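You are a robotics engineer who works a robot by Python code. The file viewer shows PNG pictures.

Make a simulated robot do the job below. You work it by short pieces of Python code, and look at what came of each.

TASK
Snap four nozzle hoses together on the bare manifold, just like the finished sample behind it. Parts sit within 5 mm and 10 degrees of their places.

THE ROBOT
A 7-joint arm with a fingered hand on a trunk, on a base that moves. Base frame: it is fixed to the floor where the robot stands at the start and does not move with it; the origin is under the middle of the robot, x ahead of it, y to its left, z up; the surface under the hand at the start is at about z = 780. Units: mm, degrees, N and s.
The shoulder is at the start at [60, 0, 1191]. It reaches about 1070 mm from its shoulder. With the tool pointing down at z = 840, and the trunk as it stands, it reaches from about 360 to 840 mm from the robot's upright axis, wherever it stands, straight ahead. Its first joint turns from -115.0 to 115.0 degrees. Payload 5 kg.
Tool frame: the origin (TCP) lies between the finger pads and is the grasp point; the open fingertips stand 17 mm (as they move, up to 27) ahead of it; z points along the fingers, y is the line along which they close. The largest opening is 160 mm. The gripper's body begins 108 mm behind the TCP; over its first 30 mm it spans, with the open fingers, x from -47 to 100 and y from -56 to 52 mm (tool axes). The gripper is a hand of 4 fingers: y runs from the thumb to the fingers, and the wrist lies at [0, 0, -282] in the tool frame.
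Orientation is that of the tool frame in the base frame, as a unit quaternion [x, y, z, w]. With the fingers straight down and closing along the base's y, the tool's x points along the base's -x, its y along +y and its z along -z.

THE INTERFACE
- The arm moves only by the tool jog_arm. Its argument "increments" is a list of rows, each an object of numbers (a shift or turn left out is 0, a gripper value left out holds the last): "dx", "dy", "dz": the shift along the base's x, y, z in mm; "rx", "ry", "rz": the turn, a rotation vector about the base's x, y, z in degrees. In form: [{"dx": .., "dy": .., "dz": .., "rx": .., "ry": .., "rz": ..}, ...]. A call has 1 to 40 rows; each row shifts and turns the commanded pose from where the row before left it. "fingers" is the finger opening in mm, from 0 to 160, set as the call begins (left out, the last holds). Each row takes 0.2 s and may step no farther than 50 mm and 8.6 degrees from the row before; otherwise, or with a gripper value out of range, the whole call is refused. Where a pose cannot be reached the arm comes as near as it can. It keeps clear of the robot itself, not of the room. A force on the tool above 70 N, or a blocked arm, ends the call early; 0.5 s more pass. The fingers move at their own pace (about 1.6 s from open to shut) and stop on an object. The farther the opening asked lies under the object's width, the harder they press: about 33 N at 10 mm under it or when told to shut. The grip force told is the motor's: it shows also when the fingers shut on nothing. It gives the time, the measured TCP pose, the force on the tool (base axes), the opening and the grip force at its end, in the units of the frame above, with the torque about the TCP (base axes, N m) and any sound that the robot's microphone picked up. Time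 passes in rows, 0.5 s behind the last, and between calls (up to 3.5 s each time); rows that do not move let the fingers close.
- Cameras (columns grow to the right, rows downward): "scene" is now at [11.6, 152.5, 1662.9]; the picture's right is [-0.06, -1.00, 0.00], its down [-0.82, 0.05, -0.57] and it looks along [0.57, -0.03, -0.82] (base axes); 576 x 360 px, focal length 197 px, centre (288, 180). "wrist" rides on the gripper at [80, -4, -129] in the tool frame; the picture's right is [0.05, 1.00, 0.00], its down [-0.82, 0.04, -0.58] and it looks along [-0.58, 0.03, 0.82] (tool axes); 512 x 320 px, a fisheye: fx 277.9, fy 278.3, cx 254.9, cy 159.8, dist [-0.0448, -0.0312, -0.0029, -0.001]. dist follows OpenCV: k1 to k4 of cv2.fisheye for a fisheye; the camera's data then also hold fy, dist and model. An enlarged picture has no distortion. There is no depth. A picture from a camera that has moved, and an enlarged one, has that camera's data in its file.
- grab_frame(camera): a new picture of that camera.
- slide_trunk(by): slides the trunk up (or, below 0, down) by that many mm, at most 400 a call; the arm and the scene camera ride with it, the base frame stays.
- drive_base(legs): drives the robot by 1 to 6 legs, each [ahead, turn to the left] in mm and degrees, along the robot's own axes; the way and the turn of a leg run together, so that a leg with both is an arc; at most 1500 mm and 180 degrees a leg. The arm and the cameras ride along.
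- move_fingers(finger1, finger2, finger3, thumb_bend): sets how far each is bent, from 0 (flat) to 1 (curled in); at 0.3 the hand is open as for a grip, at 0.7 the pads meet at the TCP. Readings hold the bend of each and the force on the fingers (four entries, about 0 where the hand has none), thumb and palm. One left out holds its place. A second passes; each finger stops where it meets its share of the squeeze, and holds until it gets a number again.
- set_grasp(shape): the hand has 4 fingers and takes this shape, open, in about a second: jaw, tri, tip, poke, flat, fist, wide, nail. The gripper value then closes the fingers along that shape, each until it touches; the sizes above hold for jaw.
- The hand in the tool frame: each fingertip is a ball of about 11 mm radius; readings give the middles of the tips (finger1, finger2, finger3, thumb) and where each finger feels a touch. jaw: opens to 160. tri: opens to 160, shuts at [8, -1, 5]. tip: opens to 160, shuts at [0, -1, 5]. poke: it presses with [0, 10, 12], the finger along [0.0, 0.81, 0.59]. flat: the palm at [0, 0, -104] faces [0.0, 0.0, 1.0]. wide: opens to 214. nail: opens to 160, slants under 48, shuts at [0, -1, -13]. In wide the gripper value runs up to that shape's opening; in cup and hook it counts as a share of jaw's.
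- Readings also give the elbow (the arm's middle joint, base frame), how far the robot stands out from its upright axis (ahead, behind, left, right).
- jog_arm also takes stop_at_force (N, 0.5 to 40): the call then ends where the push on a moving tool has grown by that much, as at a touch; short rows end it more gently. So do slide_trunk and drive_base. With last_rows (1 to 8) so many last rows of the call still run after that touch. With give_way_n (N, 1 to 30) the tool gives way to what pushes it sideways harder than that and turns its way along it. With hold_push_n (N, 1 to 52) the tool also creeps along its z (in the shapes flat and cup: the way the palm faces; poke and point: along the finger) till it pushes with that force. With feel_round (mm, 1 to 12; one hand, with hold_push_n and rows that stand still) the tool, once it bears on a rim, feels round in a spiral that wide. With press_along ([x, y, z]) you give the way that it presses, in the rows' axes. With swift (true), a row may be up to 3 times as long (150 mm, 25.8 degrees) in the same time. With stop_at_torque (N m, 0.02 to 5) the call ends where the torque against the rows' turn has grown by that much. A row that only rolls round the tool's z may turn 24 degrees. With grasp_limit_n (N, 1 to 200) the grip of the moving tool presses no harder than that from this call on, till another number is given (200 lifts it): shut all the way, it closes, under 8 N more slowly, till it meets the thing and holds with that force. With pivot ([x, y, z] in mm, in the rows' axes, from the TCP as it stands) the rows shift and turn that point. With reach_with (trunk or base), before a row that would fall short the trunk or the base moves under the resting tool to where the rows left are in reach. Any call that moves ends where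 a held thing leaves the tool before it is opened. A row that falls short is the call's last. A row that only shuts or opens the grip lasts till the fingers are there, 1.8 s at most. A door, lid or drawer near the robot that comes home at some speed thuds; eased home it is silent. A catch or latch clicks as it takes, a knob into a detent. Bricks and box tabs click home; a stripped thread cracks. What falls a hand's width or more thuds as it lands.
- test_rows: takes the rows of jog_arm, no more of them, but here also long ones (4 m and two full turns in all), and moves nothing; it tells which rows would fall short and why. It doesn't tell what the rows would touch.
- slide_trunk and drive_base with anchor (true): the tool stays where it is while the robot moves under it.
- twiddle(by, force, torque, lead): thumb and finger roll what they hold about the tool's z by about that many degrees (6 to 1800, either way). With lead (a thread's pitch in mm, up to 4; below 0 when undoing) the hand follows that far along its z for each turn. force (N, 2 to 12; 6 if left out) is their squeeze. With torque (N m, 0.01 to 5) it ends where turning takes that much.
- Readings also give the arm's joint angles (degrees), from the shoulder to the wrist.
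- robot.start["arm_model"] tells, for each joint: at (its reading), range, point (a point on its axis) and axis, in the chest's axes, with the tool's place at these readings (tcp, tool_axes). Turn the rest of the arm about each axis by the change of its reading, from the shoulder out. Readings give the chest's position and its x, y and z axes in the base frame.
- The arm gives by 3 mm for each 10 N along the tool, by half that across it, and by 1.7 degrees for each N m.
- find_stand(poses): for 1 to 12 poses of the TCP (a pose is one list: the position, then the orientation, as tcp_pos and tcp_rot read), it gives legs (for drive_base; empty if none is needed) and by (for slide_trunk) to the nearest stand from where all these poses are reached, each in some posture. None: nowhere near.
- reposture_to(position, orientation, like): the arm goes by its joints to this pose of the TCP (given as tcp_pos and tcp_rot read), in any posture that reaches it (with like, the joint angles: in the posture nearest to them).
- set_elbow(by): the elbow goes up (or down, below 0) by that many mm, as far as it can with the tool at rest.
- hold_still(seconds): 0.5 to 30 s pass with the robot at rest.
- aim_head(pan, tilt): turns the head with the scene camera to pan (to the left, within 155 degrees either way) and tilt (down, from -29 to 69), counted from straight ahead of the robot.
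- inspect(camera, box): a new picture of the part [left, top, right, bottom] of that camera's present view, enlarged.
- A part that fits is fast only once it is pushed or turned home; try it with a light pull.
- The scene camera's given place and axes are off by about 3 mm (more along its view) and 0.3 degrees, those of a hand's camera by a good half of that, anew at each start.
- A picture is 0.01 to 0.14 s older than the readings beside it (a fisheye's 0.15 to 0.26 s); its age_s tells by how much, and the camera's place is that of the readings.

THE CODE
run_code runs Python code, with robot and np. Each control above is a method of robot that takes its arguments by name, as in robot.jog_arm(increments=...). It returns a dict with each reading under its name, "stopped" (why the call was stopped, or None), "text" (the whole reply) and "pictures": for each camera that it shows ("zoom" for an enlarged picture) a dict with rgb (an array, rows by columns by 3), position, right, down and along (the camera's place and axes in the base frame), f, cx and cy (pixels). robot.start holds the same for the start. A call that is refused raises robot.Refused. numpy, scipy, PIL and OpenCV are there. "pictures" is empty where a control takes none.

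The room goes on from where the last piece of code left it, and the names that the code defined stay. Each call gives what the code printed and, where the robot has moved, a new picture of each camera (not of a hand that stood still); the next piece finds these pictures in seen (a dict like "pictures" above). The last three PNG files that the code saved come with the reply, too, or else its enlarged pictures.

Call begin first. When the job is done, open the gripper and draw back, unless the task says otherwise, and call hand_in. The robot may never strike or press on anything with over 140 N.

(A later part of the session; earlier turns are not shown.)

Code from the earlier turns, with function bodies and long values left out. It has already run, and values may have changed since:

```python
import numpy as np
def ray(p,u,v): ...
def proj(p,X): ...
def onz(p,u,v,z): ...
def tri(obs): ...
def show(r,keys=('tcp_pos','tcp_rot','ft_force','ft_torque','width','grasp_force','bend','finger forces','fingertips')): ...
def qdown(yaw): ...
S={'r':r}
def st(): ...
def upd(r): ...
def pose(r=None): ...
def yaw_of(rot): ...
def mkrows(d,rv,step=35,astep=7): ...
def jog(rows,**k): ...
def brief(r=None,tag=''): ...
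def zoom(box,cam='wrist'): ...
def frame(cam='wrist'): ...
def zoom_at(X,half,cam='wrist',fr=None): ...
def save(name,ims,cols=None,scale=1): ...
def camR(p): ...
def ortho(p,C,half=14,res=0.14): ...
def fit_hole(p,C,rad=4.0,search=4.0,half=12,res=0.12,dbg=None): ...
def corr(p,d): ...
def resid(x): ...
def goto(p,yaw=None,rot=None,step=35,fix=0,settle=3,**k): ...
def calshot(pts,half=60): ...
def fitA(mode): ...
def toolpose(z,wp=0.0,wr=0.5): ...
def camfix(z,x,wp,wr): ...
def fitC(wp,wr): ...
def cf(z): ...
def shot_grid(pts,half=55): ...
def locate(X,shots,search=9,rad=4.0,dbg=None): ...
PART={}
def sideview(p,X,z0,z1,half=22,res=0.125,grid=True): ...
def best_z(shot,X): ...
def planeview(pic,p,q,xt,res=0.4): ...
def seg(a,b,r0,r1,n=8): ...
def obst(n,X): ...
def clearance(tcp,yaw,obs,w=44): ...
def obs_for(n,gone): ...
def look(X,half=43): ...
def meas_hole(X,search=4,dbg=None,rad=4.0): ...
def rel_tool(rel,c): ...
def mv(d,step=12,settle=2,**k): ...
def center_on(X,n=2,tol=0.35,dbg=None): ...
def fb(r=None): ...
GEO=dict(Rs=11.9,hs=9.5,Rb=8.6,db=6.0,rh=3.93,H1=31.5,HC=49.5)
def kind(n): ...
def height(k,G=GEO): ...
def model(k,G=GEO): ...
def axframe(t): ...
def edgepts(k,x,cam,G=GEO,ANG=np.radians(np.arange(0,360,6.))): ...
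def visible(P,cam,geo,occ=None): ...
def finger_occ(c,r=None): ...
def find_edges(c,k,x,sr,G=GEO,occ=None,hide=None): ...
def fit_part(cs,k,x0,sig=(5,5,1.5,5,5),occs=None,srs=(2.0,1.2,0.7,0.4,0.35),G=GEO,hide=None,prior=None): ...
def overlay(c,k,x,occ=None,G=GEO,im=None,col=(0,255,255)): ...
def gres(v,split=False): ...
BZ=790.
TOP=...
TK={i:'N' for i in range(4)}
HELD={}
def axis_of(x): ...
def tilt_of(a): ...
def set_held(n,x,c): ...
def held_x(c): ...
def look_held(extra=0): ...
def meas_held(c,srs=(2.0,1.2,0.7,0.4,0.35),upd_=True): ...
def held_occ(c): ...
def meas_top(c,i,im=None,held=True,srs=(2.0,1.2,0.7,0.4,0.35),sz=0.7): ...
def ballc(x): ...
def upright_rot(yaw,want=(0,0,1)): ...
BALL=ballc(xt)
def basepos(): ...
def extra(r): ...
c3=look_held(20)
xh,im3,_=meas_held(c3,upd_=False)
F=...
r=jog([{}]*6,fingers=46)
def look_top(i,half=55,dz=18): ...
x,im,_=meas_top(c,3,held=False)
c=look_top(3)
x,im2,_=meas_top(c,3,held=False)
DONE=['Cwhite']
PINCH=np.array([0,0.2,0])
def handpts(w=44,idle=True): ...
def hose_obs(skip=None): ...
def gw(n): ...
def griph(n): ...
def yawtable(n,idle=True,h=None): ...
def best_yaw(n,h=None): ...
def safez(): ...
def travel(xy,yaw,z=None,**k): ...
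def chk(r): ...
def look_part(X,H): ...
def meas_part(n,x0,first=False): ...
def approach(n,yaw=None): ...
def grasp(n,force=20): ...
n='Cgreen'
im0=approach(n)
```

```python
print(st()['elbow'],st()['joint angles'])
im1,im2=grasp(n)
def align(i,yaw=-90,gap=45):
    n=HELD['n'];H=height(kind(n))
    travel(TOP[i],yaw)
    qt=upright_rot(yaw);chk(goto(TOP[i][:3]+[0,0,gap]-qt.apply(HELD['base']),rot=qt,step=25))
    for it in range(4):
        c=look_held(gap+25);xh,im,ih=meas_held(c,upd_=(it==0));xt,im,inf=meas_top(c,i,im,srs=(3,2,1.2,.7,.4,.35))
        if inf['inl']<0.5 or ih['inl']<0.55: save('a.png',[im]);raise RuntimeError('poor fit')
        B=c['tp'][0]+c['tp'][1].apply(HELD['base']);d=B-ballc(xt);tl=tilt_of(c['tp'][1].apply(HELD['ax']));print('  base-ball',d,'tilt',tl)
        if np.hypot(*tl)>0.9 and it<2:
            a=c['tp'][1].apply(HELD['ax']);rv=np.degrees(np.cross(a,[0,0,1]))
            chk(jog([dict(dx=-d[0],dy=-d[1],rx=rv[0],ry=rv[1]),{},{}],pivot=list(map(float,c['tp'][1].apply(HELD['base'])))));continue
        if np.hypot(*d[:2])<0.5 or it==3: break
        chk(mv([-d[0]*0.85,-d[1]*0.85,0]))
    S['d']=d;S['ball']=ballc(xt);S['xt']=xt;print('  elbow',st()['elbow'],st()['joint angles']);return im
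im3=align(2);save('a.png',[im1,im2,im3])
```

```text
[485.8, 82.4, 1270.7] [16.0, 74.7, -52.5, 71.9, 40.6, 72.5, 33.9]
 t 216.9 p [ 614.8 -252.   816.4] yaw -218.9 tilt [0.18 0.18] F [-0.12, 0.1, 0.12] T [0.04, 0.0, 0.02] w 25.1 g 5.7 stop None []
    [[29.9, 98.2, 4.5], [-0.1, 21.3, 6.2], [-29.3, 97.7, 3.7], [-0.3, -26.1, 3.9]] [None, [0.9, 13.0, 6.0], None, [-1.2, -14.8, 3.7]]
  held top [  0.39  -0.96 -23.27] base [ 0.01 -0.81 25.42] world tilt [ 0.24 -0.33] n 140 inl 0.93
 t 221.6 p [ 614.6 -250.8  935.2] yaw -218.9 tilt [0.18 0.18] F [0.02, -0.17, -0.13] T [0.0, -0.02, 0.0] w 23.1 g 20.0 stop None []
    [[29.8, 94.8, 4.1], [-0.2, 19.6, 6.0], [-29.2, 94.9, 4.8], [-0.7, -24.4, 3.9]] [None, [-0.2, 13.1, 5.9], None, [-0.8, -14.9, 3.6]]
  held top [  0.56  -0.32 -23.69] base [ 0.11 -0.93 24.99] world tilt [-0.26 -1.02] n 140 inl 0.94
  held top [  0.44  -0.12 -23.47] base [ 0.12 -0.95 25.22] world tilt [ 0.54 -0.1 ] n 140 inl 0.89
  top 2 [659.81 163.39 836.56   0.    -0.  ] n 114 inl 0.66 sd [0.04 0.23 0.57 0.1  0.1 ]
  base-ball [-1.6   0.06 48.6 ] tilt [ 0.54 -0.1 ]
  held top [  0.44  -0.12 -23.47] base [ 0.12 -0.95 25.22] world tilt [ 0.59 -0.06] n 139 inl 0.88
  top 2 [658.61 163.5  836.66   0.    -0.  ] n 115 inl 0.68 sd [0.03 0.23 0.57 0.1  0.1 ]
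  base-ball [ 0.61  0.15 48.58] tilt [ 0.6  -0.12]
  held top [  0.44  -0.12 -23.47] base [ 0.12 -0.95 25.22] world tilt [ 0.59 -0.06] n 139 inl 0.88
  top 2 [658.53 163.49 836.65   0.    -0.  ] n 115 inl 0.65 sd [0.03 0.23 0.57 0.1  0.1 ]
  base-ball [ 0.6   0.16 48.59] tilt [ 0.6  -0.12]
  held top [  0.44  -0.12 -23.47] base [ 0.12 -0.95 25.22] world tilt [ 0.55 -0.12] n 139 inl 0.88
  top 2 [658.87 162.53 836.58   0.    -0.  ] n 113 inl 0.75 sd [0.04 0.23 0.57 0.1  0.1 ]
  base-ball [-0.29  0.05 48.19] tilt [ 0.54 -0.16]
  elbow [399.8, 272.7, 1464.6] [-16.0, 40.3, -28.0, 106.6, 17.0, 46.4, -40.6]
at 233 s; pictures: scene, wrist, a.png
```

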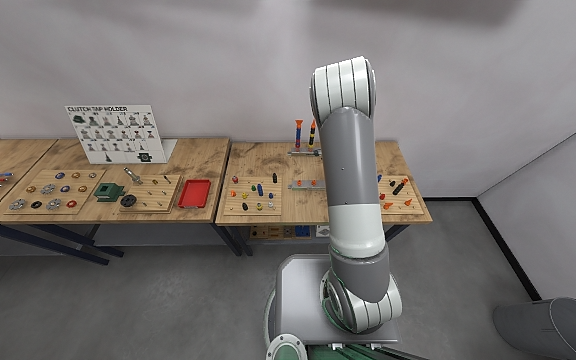

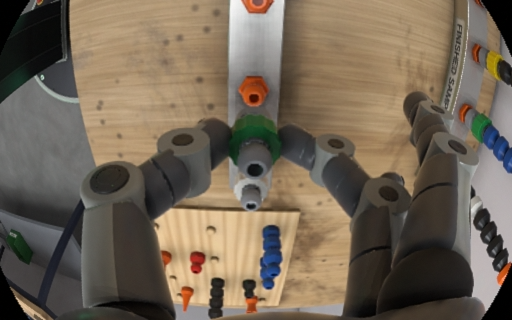

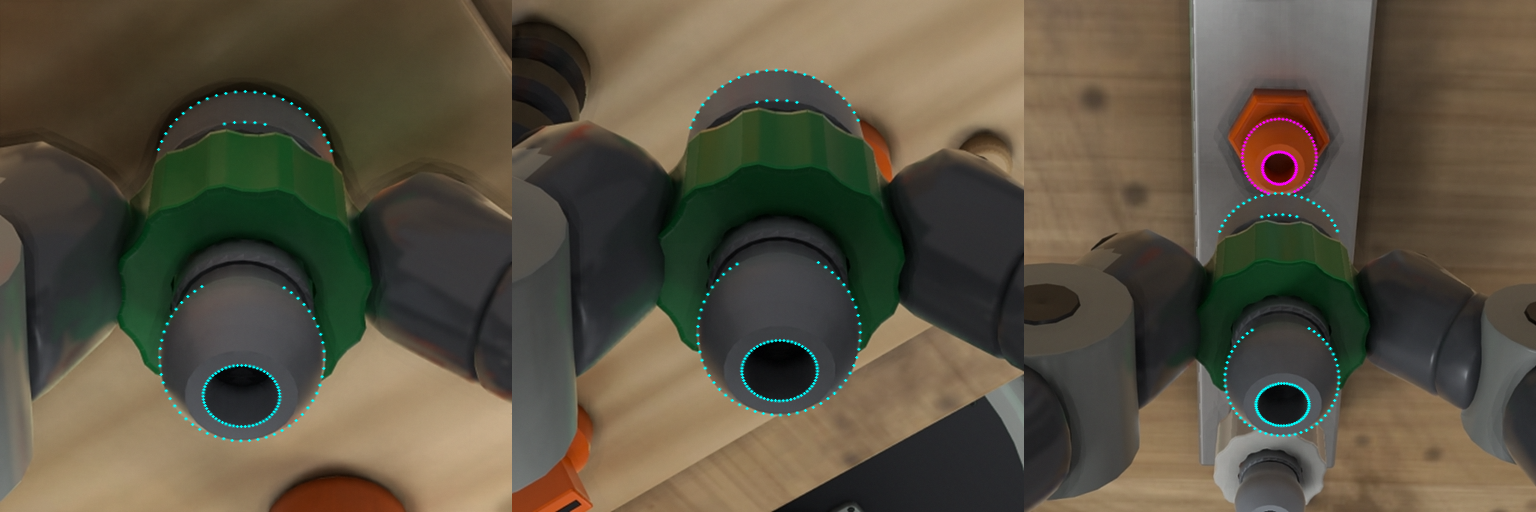

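```python
def force():
    return np.array(st().get('mean force',st()['ft_force']))
def press(i,fmax=16):
    d=S['d'];p0=pose()[0];B0=d.copy()
    def rel(): return B0+pose()[0]-p0
    chk(mv([0,0,-(d[2]-9)],step=10,settle=1,stop_at_force=3))
    r=jog([dict(dz=-1)]*12+[{}]*3,stop_at_force=2.5);print('  at',rel(),force(),r['stopped'],r.get('heard'))
    snap='snap' in str(r.get('heard'))
    if r['stopped'] and rel()[2]>-1.5 and not snap: print('early contact');return False
    for k in range(10):
        if snap: break
        r=jog([dict(dz=-0.9),{},{},{}]);F=force();print('  ',k,rel(),F,r['ft_torque'],r['width'],r['stopped'],r.get('heard'))
        snap='snap' in str(r.get('heard'))
        if F[2]>fmax or np.hypot(*F[:2])>6 or r['stopped']: break
    S['rel']=rel();return snap
def pulltest(lim=-1.5):
    p0=pose()[0];F=force()
    for k in range(7):
        r=jog([dict(dz=max(0.6,min(1.6,(F[2]-lim)*0.2))),{},{},{}]);F=force()
        if F[2]<lim or r.get('heard'): break
    print('  pull',F,'rose',pose()[0]-p0,r.get('heard'));return F[2]<lim
def release(i):
    n=HELD['n'];k=kind(n);H=height(k)
    F=force()
    if abs(F[2])>1: jog([dict(dz=F[2]*0.3),{},{}])
    r=jog([{}]*7,fingers=gw(n)+2);brief()
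    base=S['ball']-[0,0,GEO['H1']-GEO['db']-20]-[0,0,0.5]
    TOP[i]=np.r_[base+[0,0,H],0,0];TK[i]=k;DONE.append(n)
    c=look_part(TOP[i],H);x,im,inf=meas_top(c,i,held=False,srs=(3,2,1.2,.7,.4,.35))
    up=max(30,TOP[i][2]+45-pose()[0][2])
    chk(mv([0,0,up],step=12,stop_at_force=4))
    c=look_part(TOP[i],H);x2,im2,inf2=meas_top(c,i,held=False,srs=(3,2,1.2,.7,.4,.35))
    if inf['inl']>0.6 and inf2['inl']>0.6: TOP[i]=np.r_[(x[:2]+x2[:2])/2,(x[2]+x2[2]+TOP[i][2])/3,(x[3:]+x2[3:])/2]
    print('  TOP',i,TOP[i]);return im,im2
def finish(i):
    if not press(i):
        c=look_held(20);x,im,_=meas_held(c,upd_=False);save('b.png',[c,im]);raise RuntimeError('no snap')
    if not pulltest(): raise RuntimeError('pull test failed')
    return release(i)
ims=finish(2);save('b.png',ims)
```

```text
at [-0.39  0.85 -1.71] [-0.09  0.25 -0.71] None None
   0 [-0.09 -0.45 -2.71] [ 0.22 -0.01  0.2 ] [-0.01, -0.02, -0.02] 23.1 None None
   1 [ 0.81 -0.05 -3.91] [-0.12  0.12 -0.03] [0.0, 0.0, 0.01] 23.1 None None
   2 [ 0.81 -0.05 -4.21] [-0.44 -0.36  2.41] [0.0, 0.0, 0.05] 23.1 None None
   3 [ 0.71  0.35 -3.61] [0.16 0.06 6.1 ] [0.01, 0.0, -0.01] 23.2 None snap
  pull [-0.36  1.15 -2.22] rose [-0.7  1.4 -1.7] None
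 t 247.5 p [659.8 164.  849.8] yaw -90.1 tilt [0.41 0.57] F [-0.01, -0.03, 0.02] T [0.0, -0.03, 0.03] w 48.9 g 0.1 stop None []
  top 2 [659.21 164.57 873.95   0.26   0.5 ] n 139 inl 0.96 sd [0.04 0.26 0.35 0.14 0.18]
  top 2 [659.61 163.89 875.98   0.22   0.19] n 135 inl 0.93 sd [0.04 0.23 0.5  0.21 0.15]
  TOP 2 [659.41 164.23 874.7    0.24   0.34]
at 252 s; pictures: scene, wrist, b.png
```

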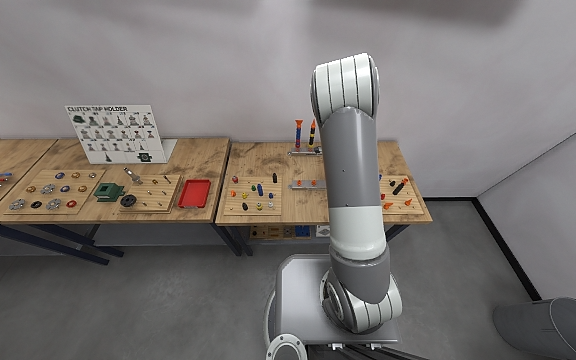

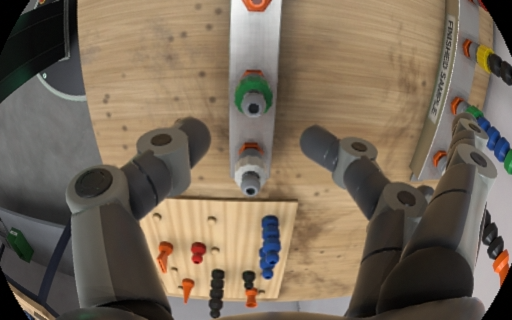

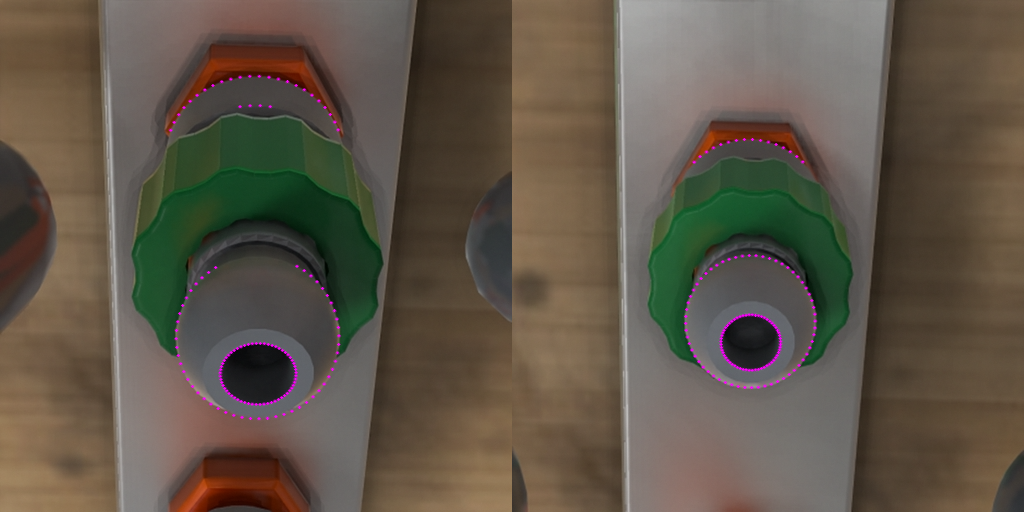

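```python
n='Cyel';print(best_yaw(n));assert best_yaw(n)[1]>10
im0=approach(n);im1,im2=grasp(n);im3=align(1);save('a.png',[im0,im2,im3])
```

```text
(-222.0, 23.532485784941272)
Cyel yaw -222.0 best -222.0 clear 23.5
  part [524.2  508.07 838.71   0.27  -0.49] err [ -1.94   0.22 -89.79] n 134 inl 0.78
  part [523.88 507.28 838.77   0.17  -0.34] err [ -0.66  -0.91 -21.62] n 141 inl 0.89
  part [524.04 507.61 838.49   0.29  -0.41] err [ 0.33 -0.47  1.04] n 139 inl 0.95
  part [524.03 507.58 838.54   0.28  -0.4 ] err [ 0.32 -0.51  1.08] n 140 inl 0.95
  part [524.16 507.23 838.73   0.14  -0.32] err [0.03 0.5  0.73] n 141 inl 0.91
 t 268.6 p [524.3 506.9 816.3] yaw -222.1 tilt [-0.02  0.26] F [0.05, 0.19, 0.24] T [0.01, 0.02, -0.01] w 48.2 g 0.1 stop None []
 t 272.2 p [524.3 506.9 816.3] yaw -222.1 tilt [-0.02  0.26] F [-0.04, -0.08, 0.08] T [0.03, 0.0, -0.01] w 25.3 g 6.3 stop None []
    [[29.9, 97.6, 3.7], [-0.1, 22.4, 6.4], [-29.5, 102.4, 2.2], [0.1, -25.1, 3.4]] [None, [-0.2, 13.8, 5.6], None, [0.2, -13.9, 4.3]]
  held top [  0.3    0.36 -23.48] base [-0.1  -0.16 25.21] world tilt [-0.07 -1.04] n 141 inl 0.95
 t 277.2 p [523.3 508.3 933.6] yaw -222.1 tilt [-0.02  0.26] F [-0.16, 0.18, -0.27] T [0.01, 0.05, -0.04] w 25.5 g 20.0 stop None []
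    [[30.6, 94.9, 4.1], [-0.1, 20.6, 5.7], [-30.4, 106.0, 0.3], [0.1, -24.3, 3.2]] [None, [0.2, 13.7, 5.3], None, [0.1, -14.1, 2.9]]
  held top [  0.24   0.28 -24.09] base [-0.07 -0.15 24.6 ] world tilt [-0.1  -0.87] n 141 inl 0.91
  held top [  0.25   0.32 -24.04] base [-0.03 -0.19 24.65] world tilt [-0.06 -0.  ] n 137 inl 0.92
  top 1 [657.87 237.45 836.57   0.     0.  ] n 120 inl 0.63 sd [0.04 0.23 0.57 0.1  0.1 ]
  base-ball [-0.    0.39 51.58] tilt [-0.06 -0.  ]
  elbow [384.4, 310.6, 1466.7] [-24.1, 39.3, -27.6, 107.6, 16.4, 45.5, -31.8]
at 285 s; pictures: scene, wrist, a.png
```

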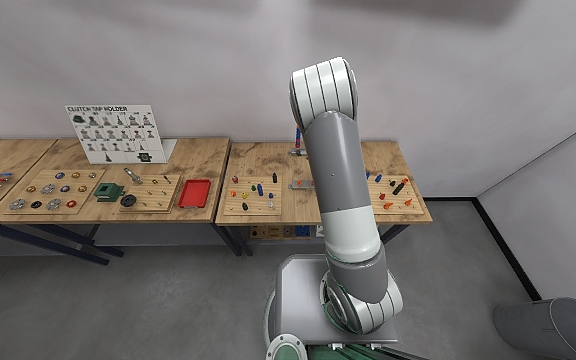

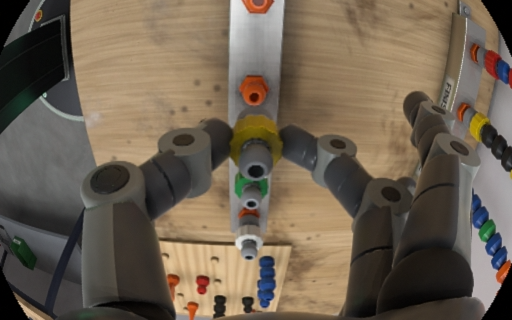

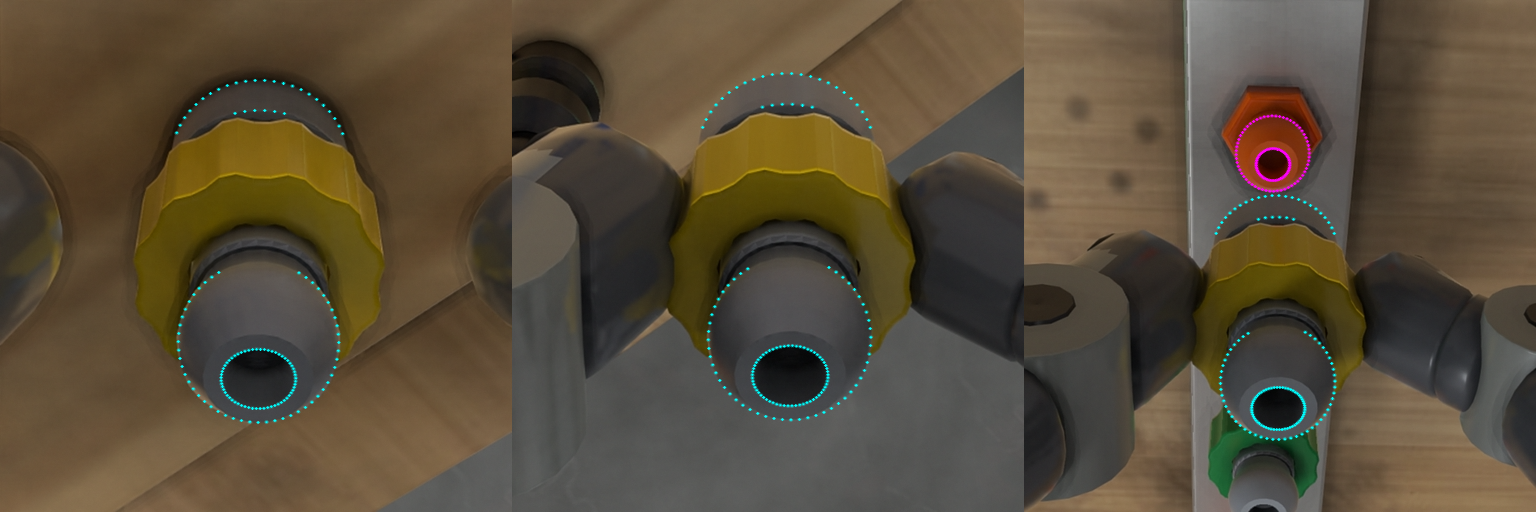

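```python
ims=finish(1)
n='Cred';assert best_yaw(n)[1]>10
im0=approach(n);im1,im2=grasp(n);im3=align(0);save('a.png',[ims[1],im2,im3])
```

```text
at [-0.2   0.89 -2.72] [ 0.13 -0.1   0.05] None None
   0 [-0.5   1.19 -3.62] [ 0.02 -0.13  0.07] [0.0, -0.01, -0.01] 25.5 None None
   1 [-0.6   1.19 -3.52] [-0.19 -0.19 -0.28] [0.02, 0.01, 0.01] 25.5 None None
   2 [-0.5   1.29 -4.02] [-0.68 -0.23  1.86] [-0.01, 0.01, 0.03] 25.3 None None
   3 [-0.7   0.99 -3.62] [ 1.22 -0.44  6.45] [-0.01, -0.03, -0.02] 25.6 None snap
  pull [ 1.   -0.99 -2.19] rose [0.2 0.6 0.6] None
 t 300.9 p [657.  239.  851.6] yaw -90.0 tilt [0.65 0.32] F [0.5, -0.02, -0.1] T [0.01, 0.0, 0.0] w 48.9 g 0.1 stop None []
  top 1 [657.88 238.98 875.25   0.29   0.33] n 140 inl 0.91 sd [0.04 0.28 0.37 0.13 0.19]
  top 1 [657.11 238.16 875.97   0.22   0.28] n 137 inl 0.94 sd [0.04 0.23 0.49 0.2  0.15]
  TOP 1 [657.5  238.57 875.12   0.25   0.31]
Cred yaw -114.0 best -114.0 clear 22.9
  part [682.04 651.77 838.67   0.09   0.24] err [ -0.79   0.41 -90.03] n 134 inl 0.84
  part [681.88 650.29 838.68   0.19   0.23] err [ -0.13  -0.42 -21.74] n 137 inl 0.86
  part [682.41 650.76 838.72   0.17   0.19] err [-0.21 -0.   -0.28] n 139 inl 0.87
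 t 317.3 p [682.6 650.8 817.5] yaw -113.9 tilt [-0.06  0.1 ] F [0.54, 0.34, -0.05] T [-0.01, -0.01, -0.03] w 48.3 g 0.0 stop None []
 t 320.9 p [682.6 650.8 817.5] yaw -113.9 tilt [-0.06  0.1 ] F [-0.12, -0.07, -0.07] T [0.0, 0.0, -0.01] w 23.3 g 6.3 stop None []
    [[29.9, 94.3, 4.5], [0.3, 21.8, 6.3], [-30.4, 94.6, 4.2], [-0.4, -25.3, 4.0]] [None, [-1.1, 14.0, 5.8], None, [0.3, -15.3, 3.9]]
  held top [  0.44   0.56 -22.11] base [-0.07 -0.11 26.58] world tilt [1.08 0.1 ] n 137 inl 0.92
 t 325.7 p [682.7 651.3 934.6] yaw -113.9 tilt [-0.06  0.1 ] F [-0.13, -0.18, -0.02] T [-0.05, -0.01, -0.01] w 22.9 g 20.2 stop None []
    [[29.9, 94.3, 4.5], [0.4, 21.1, 4.9], [-29.7, 94.8, 3.2], [0.0, -23.9, 4.2]] [None, [-1.0, 14.4, 6.3], None, [0.8, -13.8, 4.3]]
  held top [  0.54   0.75 -22.71] base [-0.02  0.03 25.98] world tilt [1.17 0.13] n 140 inl 0.94
  held top [  0.44   0.91 -22.58] base [-0.07  0.1  26.1 ] world tilt [ 0.23 -0.06] n 139 inl 0.96
  top 0 [656.22 313.17 836.41   0.    -0.01] n 114 inl 0.79 sd [0.04 0.22 0.56 0.1  0.1 ]
  base-ball [-1.6   1.16 50.51] tilt [ 0.23 -0.06]
  held top [  0.44   0.91 -22.58] base [-0.07  0.1  26.1 ] world tilt [ 0.22 -0.15] n 137 inl 0.92
  top 0 [657.   311.96 836.71   0.     0.  ] n 120 inl 0.64 sd [0.04 0.23 0.57 0.1  0.1 ]
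  base-ball [ 0.07  0.11 51.13] tilt [ 0.21 -0.1 ]
  elbow [371.2, 347.0, 1465.6] [-31.7, 39.9, -27.4, 106.3, 16.3, 46.3, -24.0]
at 333 s; pictures: scene, wrist, a.png
```

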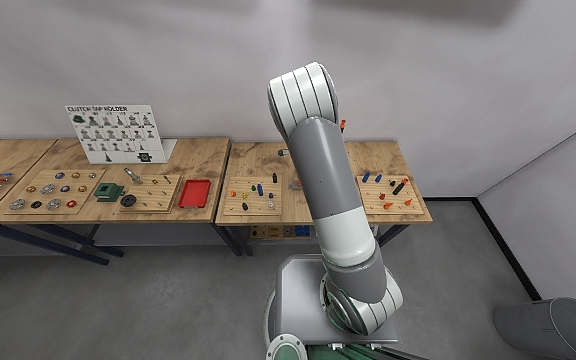

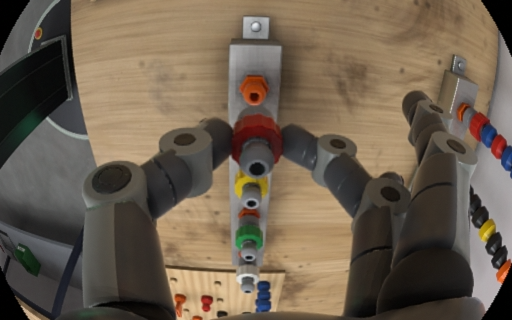

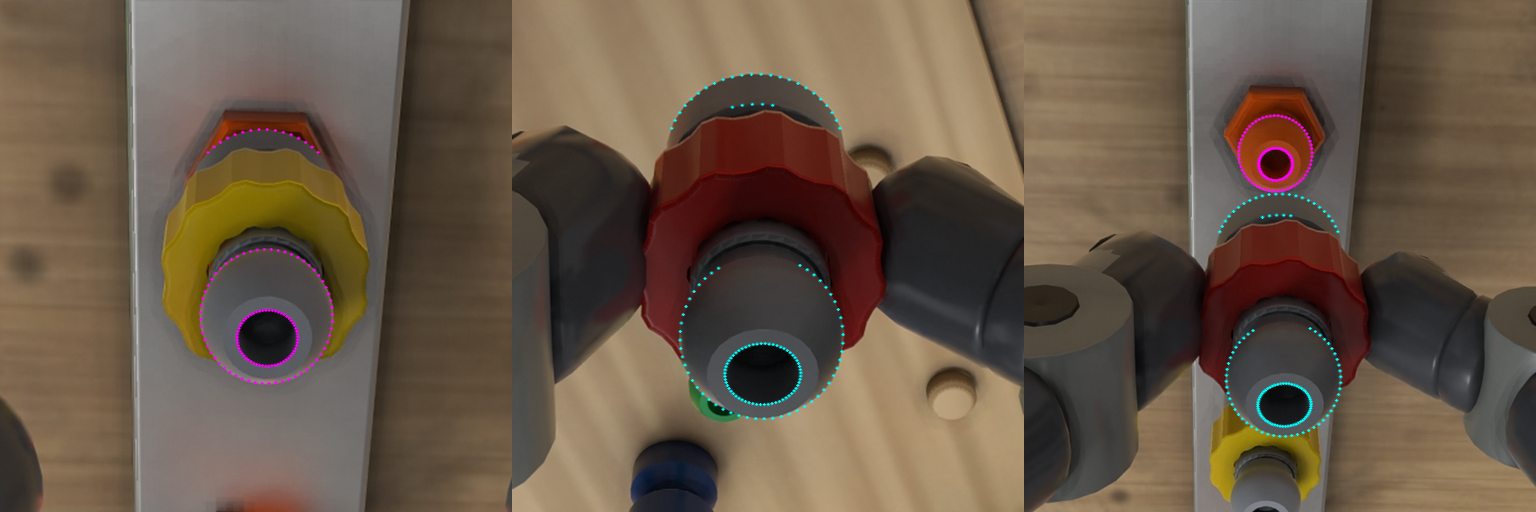

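```python
ims=finish(0);save('a.png',ims)
for n in('blk1','blue3','blk3','blue1','white1','green1','yel1','red1','blk4','blue2','blk2','blue4'): print(n,best_yaw(n),best_yaw(n,h=35) if kind(n)>1 else '')
```

```text
at [ 0.47  0.51 -3.27] [-0.24  0.06 -0.3 ] None None
   0 [-0.83  1.01 -3.97] [-0.27 -0.07 -0.35] [-0.01, 0.0, 0.0] 22.9 None None
   1 [-0.73  1.11 -4.37] [ 0.17 -0.12  0.94] [0.0, 0.0, 0.03] 22.9 None None
   2 [ 1.27 -0.19 -4.67] [-0.42 -0.16  2.56] [-0.03, 0.01, 0.01] 22.9 None None
   3 [ 0.97  0.01 -4.27] [-1.17  0.22  5.94] [0.0, 0.06, 0.02] 23.0 None snap
  pull [ 0.05  1.89 -1.69] rose [-0.7  1.5  1.2] None
 t 348.3 p [656.9 313.1 853. ] yaw -90.0 tilt [0.57 0.73] F [-0.1, 0.12, 0.07] T [0.01, -0.01, 0.0] w 48.9 g 0.1 stop None []
  top 0 [657.29 313.31 875.36   0.34   0.29] n 137 inl 0.93 sd [0.04 0.27 0.37 0.15 0.19]
  top 0 [657.01 313.3  875.71   0.27   0.31] n 135 inl 0.95 sd [0.04 0.22 0.48 0.2  0.15]
  TOP 0 [657.15 313.3  875.12   0.31   0.3 ]
blk1 (-132.0, 9.601506893638724) 
blue3 (-90.0, 49.355766467868435) (-90.0, 52.39383497803608)
blk3 (-90.0, 30.18552351871842) (-90.0, 40.743073989818214)
blue1 (-234.0, 7.1507805612220015) 
white1 (-165.0, 23.372272275752657) 
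green1 (-93.0, 18.278020265722006) 
yel1 (-48.0, 10.416848113605814) 
red1 (-18.0, 20.591981397687398) 
blk4 (-183.0, 14.539799862811073) (-183.0, 20.559336283024084)
blue2 (-90.0, 37.71697651553244) (-90.0, 48.97287792059812)
blk2 (9.0, 22.63207131145634) (6.0, 22.855579633741996)
blue4 (-87.0, 15.332829487371296) (-87.0, 18.130691678568837)
at 353 s; pictures: scene, wrist, a.png
```

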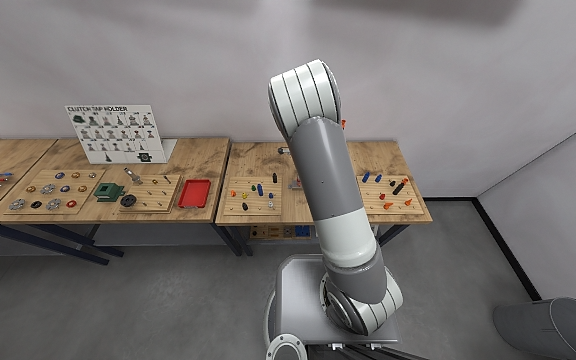

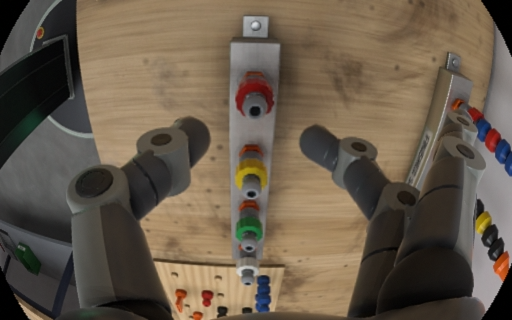

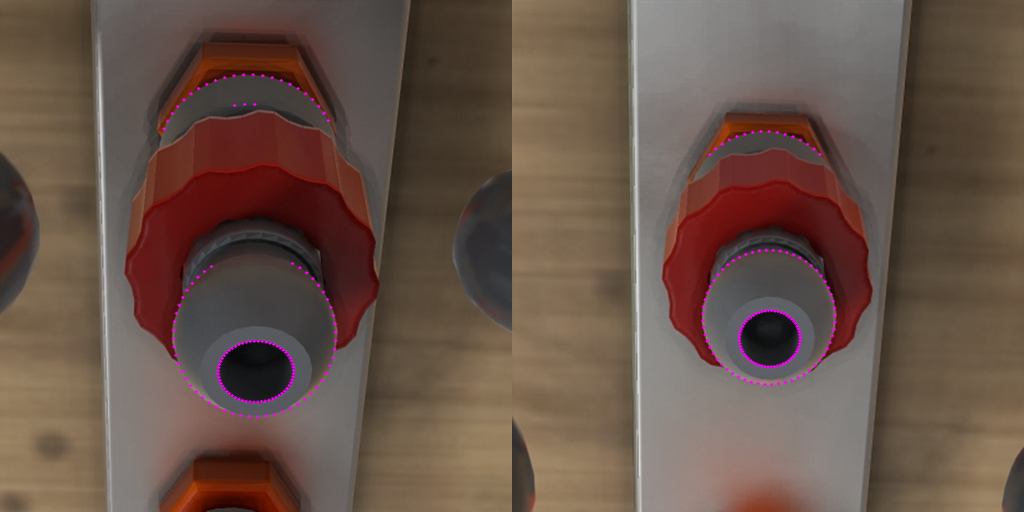

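```python
def griph(n):
    k=kind(n)
    if k=='C': return 22.5
    if k==1: return 18.5
    if isinstance(k,int): return 24.0
    return dict(cone=22.,flare=21.,bent=23.5,flat=28.)[k]
def gw(n):
    k=kind(n)
    return 48 if k=='C' else (38 if k==1 else 42)
def place_clear(n,i,yaw=-90):
    return clearance([TOP[i][0],TOP[i][1],TOP[i][2]-11+griph(n)+4.5],yaw,hose_obs(i),gw(n)+2)
def fetch(n,i,yaw=None,minc=8):
    print(n,best_yaw(n),place_clear(n,i));assert best_yaw(n)[1]>minc and place_clear(n,i)[0]>12
    im0=approach(n,yaw);im1,im2=grasp(n);im3=align(i);save('a.png',[im0,im2,im3])
fetch('blue3',2)
```

```text
blue3 (-90.0, 52.77410180380875) (np.float64(55.75013970423301), 'hose1')
blue3 yaw -90.0 best -90.0 clear 52.8
  part [691.19 -39.29 861.07   0.18   0.07] err [  0.22  -0.86 -84.67] n 301 inl 0.94
  part [691.64 -40.55 861.13   0.21  -0.02] err [  0.23   0.22 -21.81] n 298 inl 0.94
  part [692.17 -38.67 859.94   0.18   0.45] err [0.26 0.21 0.92] n 301 inl 0.92
 t 364.4 p [691.6 -39.2 816.8] yaw -90.0 tilt [0. 0.] F [0.14, -0.26, -0.14] T [0.01, -0.01, 0.0] w 41.3 g 0.1 stop None []
 t 368.0 p [691.6 -39.2 816.8] yaw -90.0 tilt [0. 0.] F [-0.09, 0.14, -0.09] T [0.01, 0.01, 0.0] w 19.6 g 6.1 stop None []
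    [[30.5, 95.6, 5.0], [0.3, 18.7, 5.8], [-29.9, 98.3, 4.4], [0.5, -21.7, 3.0]] [None, [0.3, 11.3, 6.6], None, [-1.1, -13.0, 4.6]]
  held top [  0.11  -0.08 -43.09] base [-0.16 -0.92 27.51] world tilt [0.72 0.18] n 291 inl 0.93
 t 372.7 p [691.2 -40.4 935.3] yaw -90.0 tilt [0. 0.] F [-0.26, 0.17, 0.0] T [-0.04, -0.02, 0.01] w 18.6 g 19.8 stop None []
    [[30.5, 95.6, 5.0], [0.3, 18.7, 5.8], [-29.3, 94.1, 4.1], [-0.3, -22.1, 3.9]] [None, [0.3, 10.2, 6.0], None, [-1.5, -13.6, 4.1]]
  held top [  0.19   0.36 -43.57] base [-0.2  -0.78 27.03] world tilt [0.98 0.3 ] n 290 inl 0.94
  held top [ -0.02   0.36 -43.26] base [-0.25 -0.8  27.34] world tilt [-0.05  0.08] n 288 inl 0.90
  top 2 [658.44 163.1  874.91   0.25   0.11] n 126 inl 0.88 sd [0.04 0.23 0.56 0.27 0.16]
  base-ball [ 0.91  0.45 50.51] tilt [-0.05  0.08]
  held top [ -0.02   0.36 -43.26] base [-0.25 -0.8  27.34] world tilt [0.01 0.04] n 287 inl 0.91
  top 2 [659.82 163.71 875.     0.29   0.14] n 126 inl 0.93 sd [0.05 0.23 0.55 0.28 0.15]
  base-ball [ 0.02  0.24 48.89] tilt [0.02 0.04]
  elbow [375.8, 276.9, 1484.2] [-18.3, 35.8, -30.4, 106.9, 12.7, 50.3, -39.4]
at 378 s; pictures: scene, wrist, a.png
```

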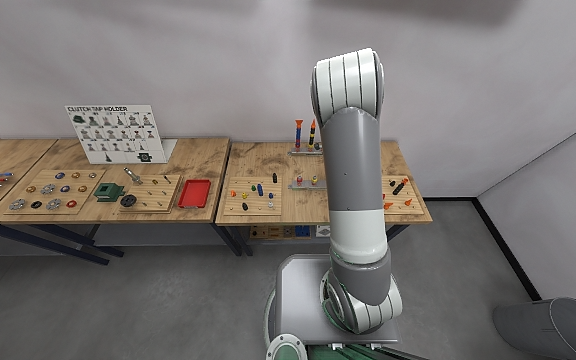

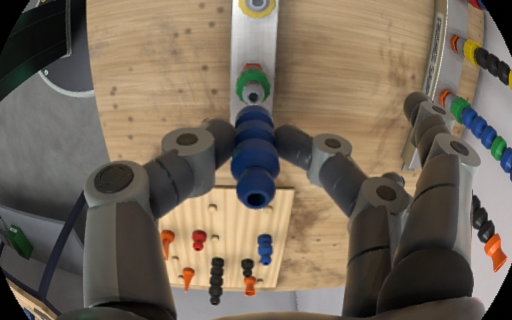

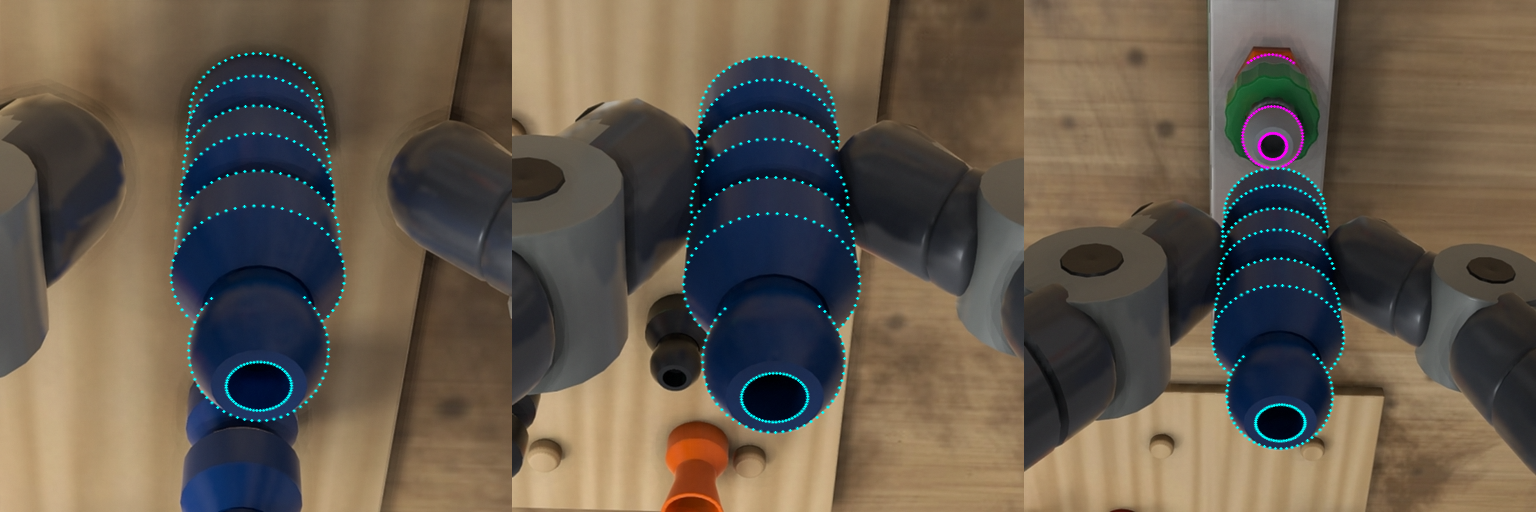

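```python
ims=finish(2);save('a.png',ims)
```

```text
at [-2.38  0.04 -2.31] [ 0.23 -0.07 -0.19] None None
   0 [-1.58 -1.46 -3.31] [ 0.57  0.35 -0.1 ] [-0.02, 0.01, 0.0] 18.6 None None
   1 [-1.68 -1.46 -3.31] [-0.01 -0.1  -0.38] [0.0, -0.05, 0.01] 18.6 None None
   2 [-1.48  0.14 -5.01] [ 0.67 -0.19 -0.23] [0.01, -0.01, -0.01] 18.6 None None
   3 [-1.38  0.04 -5.21] [-0.37  0.14  2.69] [0.01, 0.02, 0.02] 18.7 None None
   4 [-1.38  0.14 -5.21] [-0.13 -0.03  2.42] [-0.03, 0.0, 0.01] 18.7 None None
   5 [-1.38 -0.26 -4.71] [ 1.77 -0.67  6.22] [-0.02, -0.02, 0.0] 18.4 None snap
  pull [ 2.94 -0.13 -2.08] rose [0.1 0.2 0. ] None
 t 396.6 p [658.8 163.9 891.3] yaw -89.8 tilt [0.81 0.16] F [0.49, -0.08, 0.0] T [-0.01, 0.0, 0.03] w 43.8 g 0.1 stop None []
  top 2 [659.23 163.55 934.51   0.2    0.13] n 300 inl 0.97 sd [0.04 0.21 0.22 0.07 0.13]
  top 2 [658.49 162.92 934.94   0.28   0.23] n 299 inl 0.97 sd [0.03 0.18 0.41 0.06 0.09]
  TOP 2 [658.86 163.24 934.65   0.24   0.18]
at 402 s; pictures: scene, wrist, a.png
```

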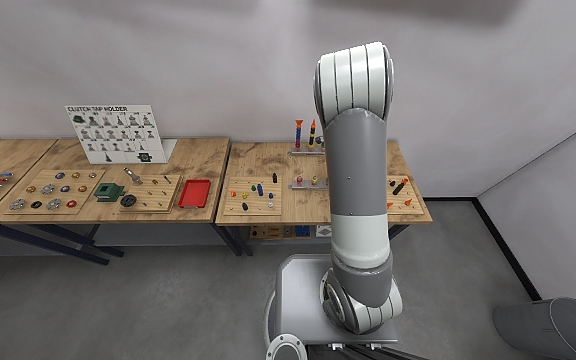

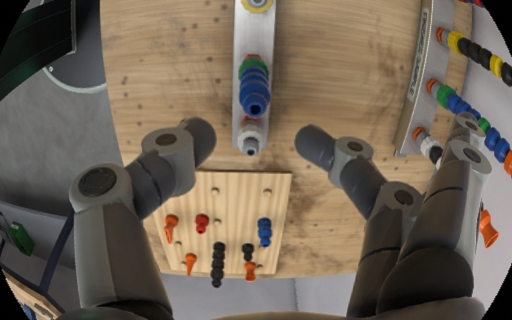

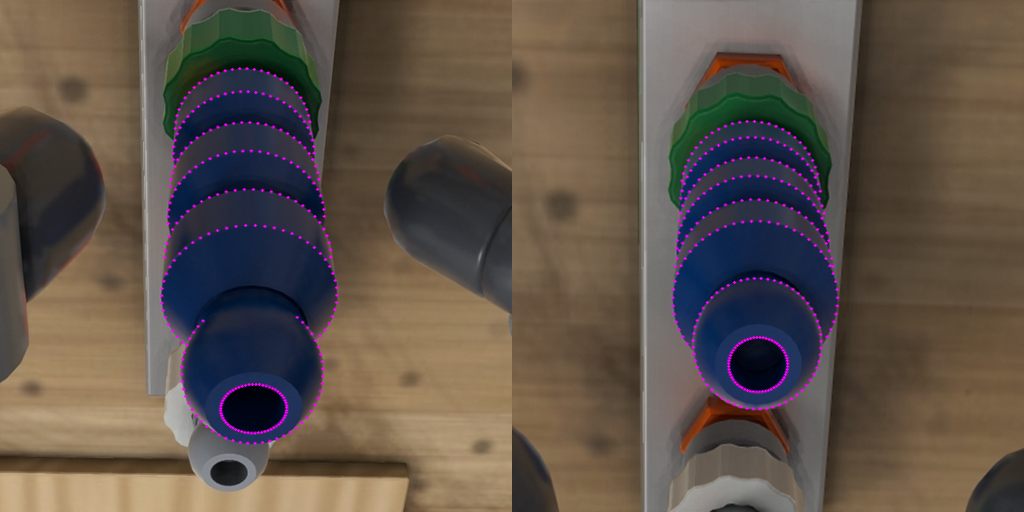

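```python
PART['blk3'][:2]=[685.3,441.8]
fetch('blk3',1)
```

```text
blk3 (-90.0, 35.80659157684286) (np.float64(53.866667273269016), 'hose2')
blk3 yaw -90.0 best -90.0 clear 35.8
  part [685.33 442.19 860.73   0.24   0.24] err [  0.36   0.86 -87.95] n 296 inl 0.95
  part [686.52 440.65 860.92   0.26   0.13] err [ -0.62   0.09 -23.08] n 299 inl 0.92
  part [685.54 440.49 860.76   0.27   0.15] err [ 0.34 -0.75  0.26] n 300 inl 0.92
  part [685.76 440.75 860.37   0.2    0.34] err [0.23 0.22 0.53] n 300 inl 0.93
 t 414.9 p [685.4 440.4 817.8] yaw -90.4 tilt [ 0.16 -0.32] F [0.18, 0.08, -0.07] T [-0.04, -0.01, -0.02] w 42.1 g 0.0 stop None []
 t 418.5 p [685.4 440.4 817.7] yaw -90.4 tilt [ 0.16 -0.32] F [0.04, -0.15, 0.03] T [0.02, -0.02, 0.0] w 21.2 g 6.1 stop None []
    [[30.2, 94.5, 4.7], [-0.5, 20.5, 6.4], [-29.3, 94.9, 5.0], [0.2, -22.8, 3.8]] [None, [-0.5, 12.0, 5.9], None, [-1.4, -11.5, 4.4]]
  held top [  0.13   0.53 -43.02] base [ 0.15 -0.29 27.58] world tilt [0.49 0.27] n 298 inl 0.90
 t 423.3 p [684.5 440.  935.5] yaw -90.4 tilt [ 0.16 -0.32] F [0.13, 0.18, -0.12] T [0.02, 0.01, 0.01] w 19.7 g 20.1 stop None []
    [[30.2, 94.5, 4.7], [0.1, 19.4, 6.3], [-29.6, 94.3, 3.5], [-1.0, -21.9, 3.4]] [None, [0.0, 12.1, 5.7], None, [-0.2, -11.3, 4.4]]
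  held top [  0.11   1.71 -43.25] base [ 0.08 -0.25 27.33] world tilt [1.42 0.31] n 296 inl 0.93
  held top [ -0.01   1.84 -43.12] base [ 0.05 -0.27 27.46] world tilt [-0.12 -0.27] n 293 inl 0.91
  top 1 [657.23 237.42 875.4    0.2    0.17] n 125 inl 0.76 sd [0.05 0.24 0.57 0.27 0.16]
  base-ball [-0.06  2.04 51.64] tilt [-0.12 -0.27]
  held top [ -0.01   1.84 -43.12] base [ 0.05 -0.27 27.46] world tilt [-0.11 -0.21] n 293 inl 0.91
  top 1 [658.73 238.85 875.58   0.13   0.19] n 130 inl 0.85 sd [0.05 0.22 0.56 0.28 0.16]
  base-ball [ 0.04  0.13 51.35] tilt [-0.1  -0.25]
  elbow [362.2, 303.4, 1489.8] [-25.8, 34.5, -29.4, 108.5, 12.5, 48.3, -30.3]
at 430 s; pictures: scene, wrist, a.png
```

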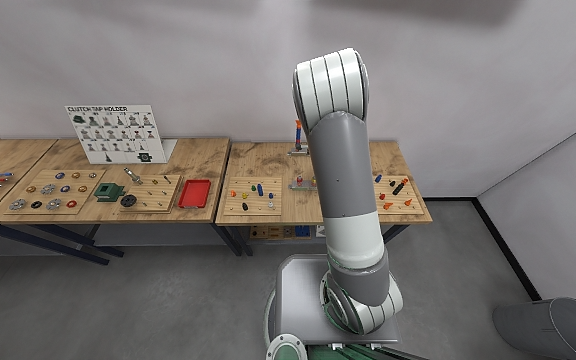

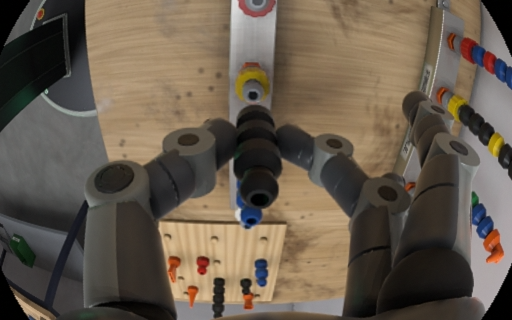

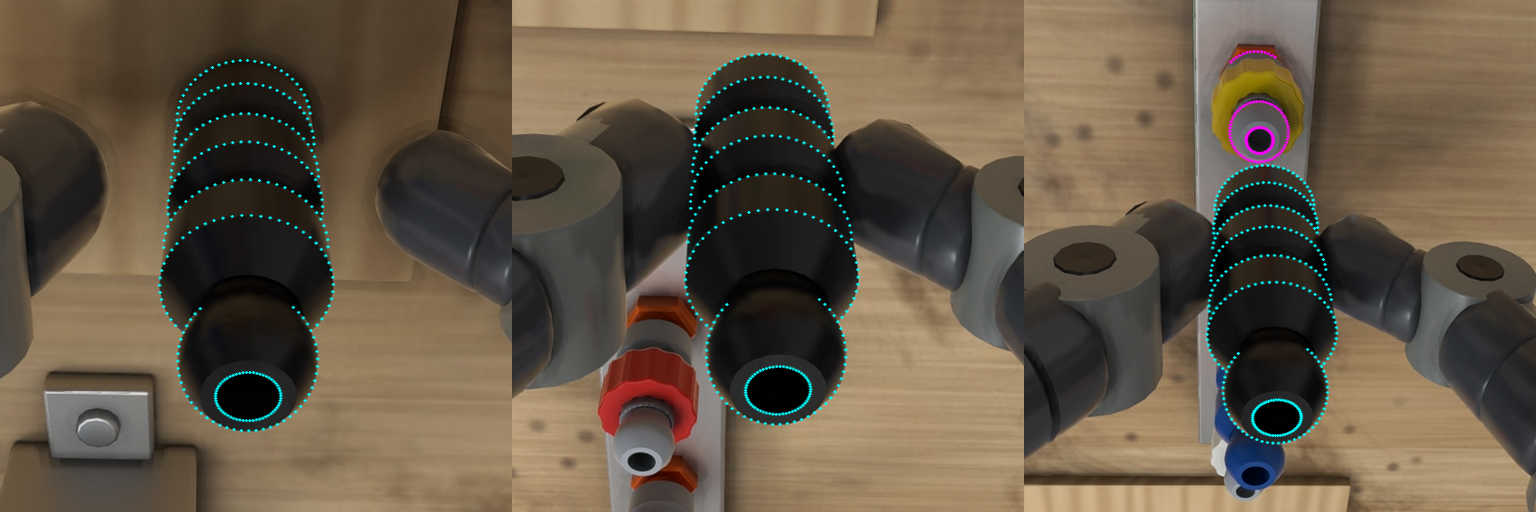

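```python
ims=finish(1);save('a.png',ims)
def detail(n,yaw,h=None):
    X=PART[n];o=obs_for(n,DONE)+hose_obs();names=set(m for m,_ in o)
    d=sorted((round(float(clearance([X[0],X[1],BZ+(h or griph(n))+4.5],yaw,[a for a in o if a[0]==m],gw(n))[0]),1),m) for m in names)
    return d[:4]
for n in('blk1','blue1','green1','yel1','white1','red1'):
    y,cl=best_yaw(n);print(n,y,detail(n,y))
```

```text
at [-1.66 -0.07 -3.55] [ 0.11 -0.46 -0.07] None None
   0 [-0.56 -0.17 -4.25] [-0.27 -0.76  0.16] [-0.03, 0.02, -0.01] 19.6 None None
   1 [-0.76  0.03 -5.75] [-0.5  -0.17 -0.1 ] [-0.02, 0.04, 0.02] 19.6 None None
   2 [-0.76 -0.07 -6.05] [-0.05 -0.39  1.77] [-0.02, -0.01, 0.0] 19.7 None None
   3 [-0.76 -0.07 -6.05] [ 0.22 -0.78  2.8 ] [-0.03, 0.05, -0.02] 19.7 None None
   4 [-0.66 -0.47 -5.55] [-0.52 -1.21  6.34] [0.01, 0.05, 0.02] 19.6 None snap
  pull [ 0.07 -2.45 -1.99] rose [-0.4 -1.5  0.8] None
 t 446.3 p [657.3 239.2 891.3] yaw -89.8 tilt [1.78 0.16] F [-0.14, -0.85, 0.15] T [-0.01, 0.03, -0.01] w 43.7 g 0.0 stop None []
  top 1 [658.04 238.02 934.71   0.25   0.23] n 299 inl 0.96 sd [0.04 0.21 0.23 0.07 0.14]
  top 1 [658.42 238.82 935.05   0.23   0.27] n 299 inl 0.97 sd [0.04 0.18 0.4  0.06 0.09]
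  TOP 1 [658.23 238.42 934.95   0.24   0.25]
blk1 -135.0 [(10.2, 'flare'), (11.8, 'blk4'), (44.4, 'red1'), (44.5, 'blue2')]
blue1 -123.0 [(7.0, 'manifold'), (8.0, 'white1'), (29.1, 'blue4'), (29.3, 'hose0')]
green1 -93.0 [(18.1, 'blue4'), (19.1, 'yel1'), (37.9, 'blk2'), (71.9, 'blue1')]
yel1 -48.0 [(10.6, 'bent'), (12.2, 'blk2'), (42.2, 'green1'), (43.8, 'blue4')]
white1 -165.0 [(23.9, 'manifold'), (29.2, 'blue1'), (37.0, 'hose0'), (43.5, 'blue4')]
red1 -24.0 [(23.5, 'flat'), (27.0, 'blk4'), (34.4, 'manifold'), (43.0, 'cone')]
at 451 s; pictures: scene, wrist, a.png
```

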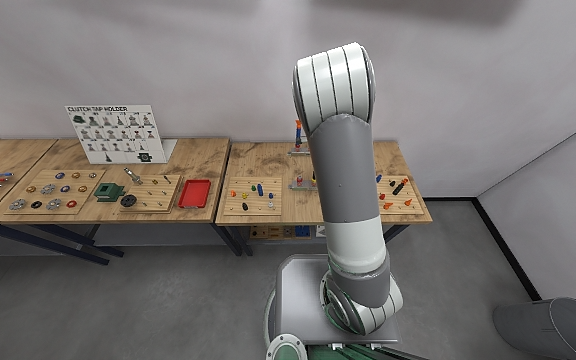

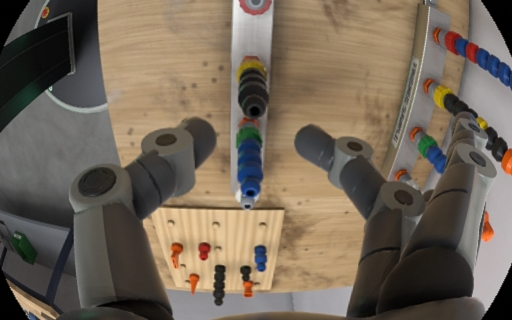

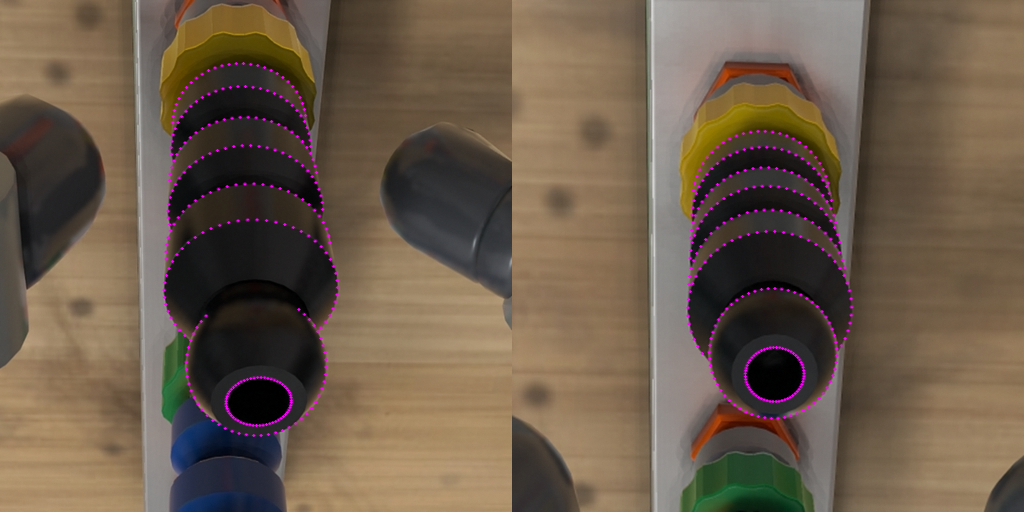

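```python
_gh=griph
def griph(n): return 19.0 if kind(n)==1 else _gh(n)
PART['green1'][:2]=[635.3,550.6]
n='green1';im0=approach(n)
r=jog([{}]*12,fingers=0,grasp_limit_n=6);brief();print('   ',r['fingertips'],r.get('touch'))
c=look_held();x,im,_=meas_held(c,srs=(3,2,1.2,.7,.4,.35));save('a.png',[im0,im])
```

```text
green1 yaw -93.0 best -93.0 clear 17.8
  part [635.89 550.09 820.75   0.29   0.08] err [ -1.03  -0.01 -92.14] n 186 inl 0.85
  part [635.73 550.71 820.92   0.26  -0.08] err [  0.19   0.31 -21.03] n 190 inl 0.88
  part [636.26 550.16 820.69   0.22   0.02] err [0.56 0.69 0.3 ] n 184 inl 0.84
  part [635.81 550.49 820.76   0.22  -0.  ] err [-0.12  0.05  0.25] n 184 inl 0.84
 t 464.7 p [635.8 550.6 813.4] yaw -92.9 tilt [-0.16  0.  ] F [-0.03, -0.01, 0.05] T [0.03, 0.01, 0.02] w 37.8 g 0.2 stop None []
 t 468.1 p [635.9 550.6 813.6] yaw -92.9 tilt [0. 0.] F [0.07, 0.01, 0.52] T [0.0, -0.02, -0.01] w 13.1 g 5.8 stop None []
    [[30.4, 95.3, 4.2], [-0.2, 15.8, 6.1], [-30.0, 94.9, 3.8], [0.7, -20.1, 3.7]] [None, [-1.3, 8.6, 7.8], None, [-1.1, -9.9, 4.8]]
  held top [ 0.09 -0.28 -7.66] base [-0.17 -1.46 22.92] world tilt [2.29 0.39] n 166 inl 0.88
at 469 s; pictures: scene, wrist, a.png
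```

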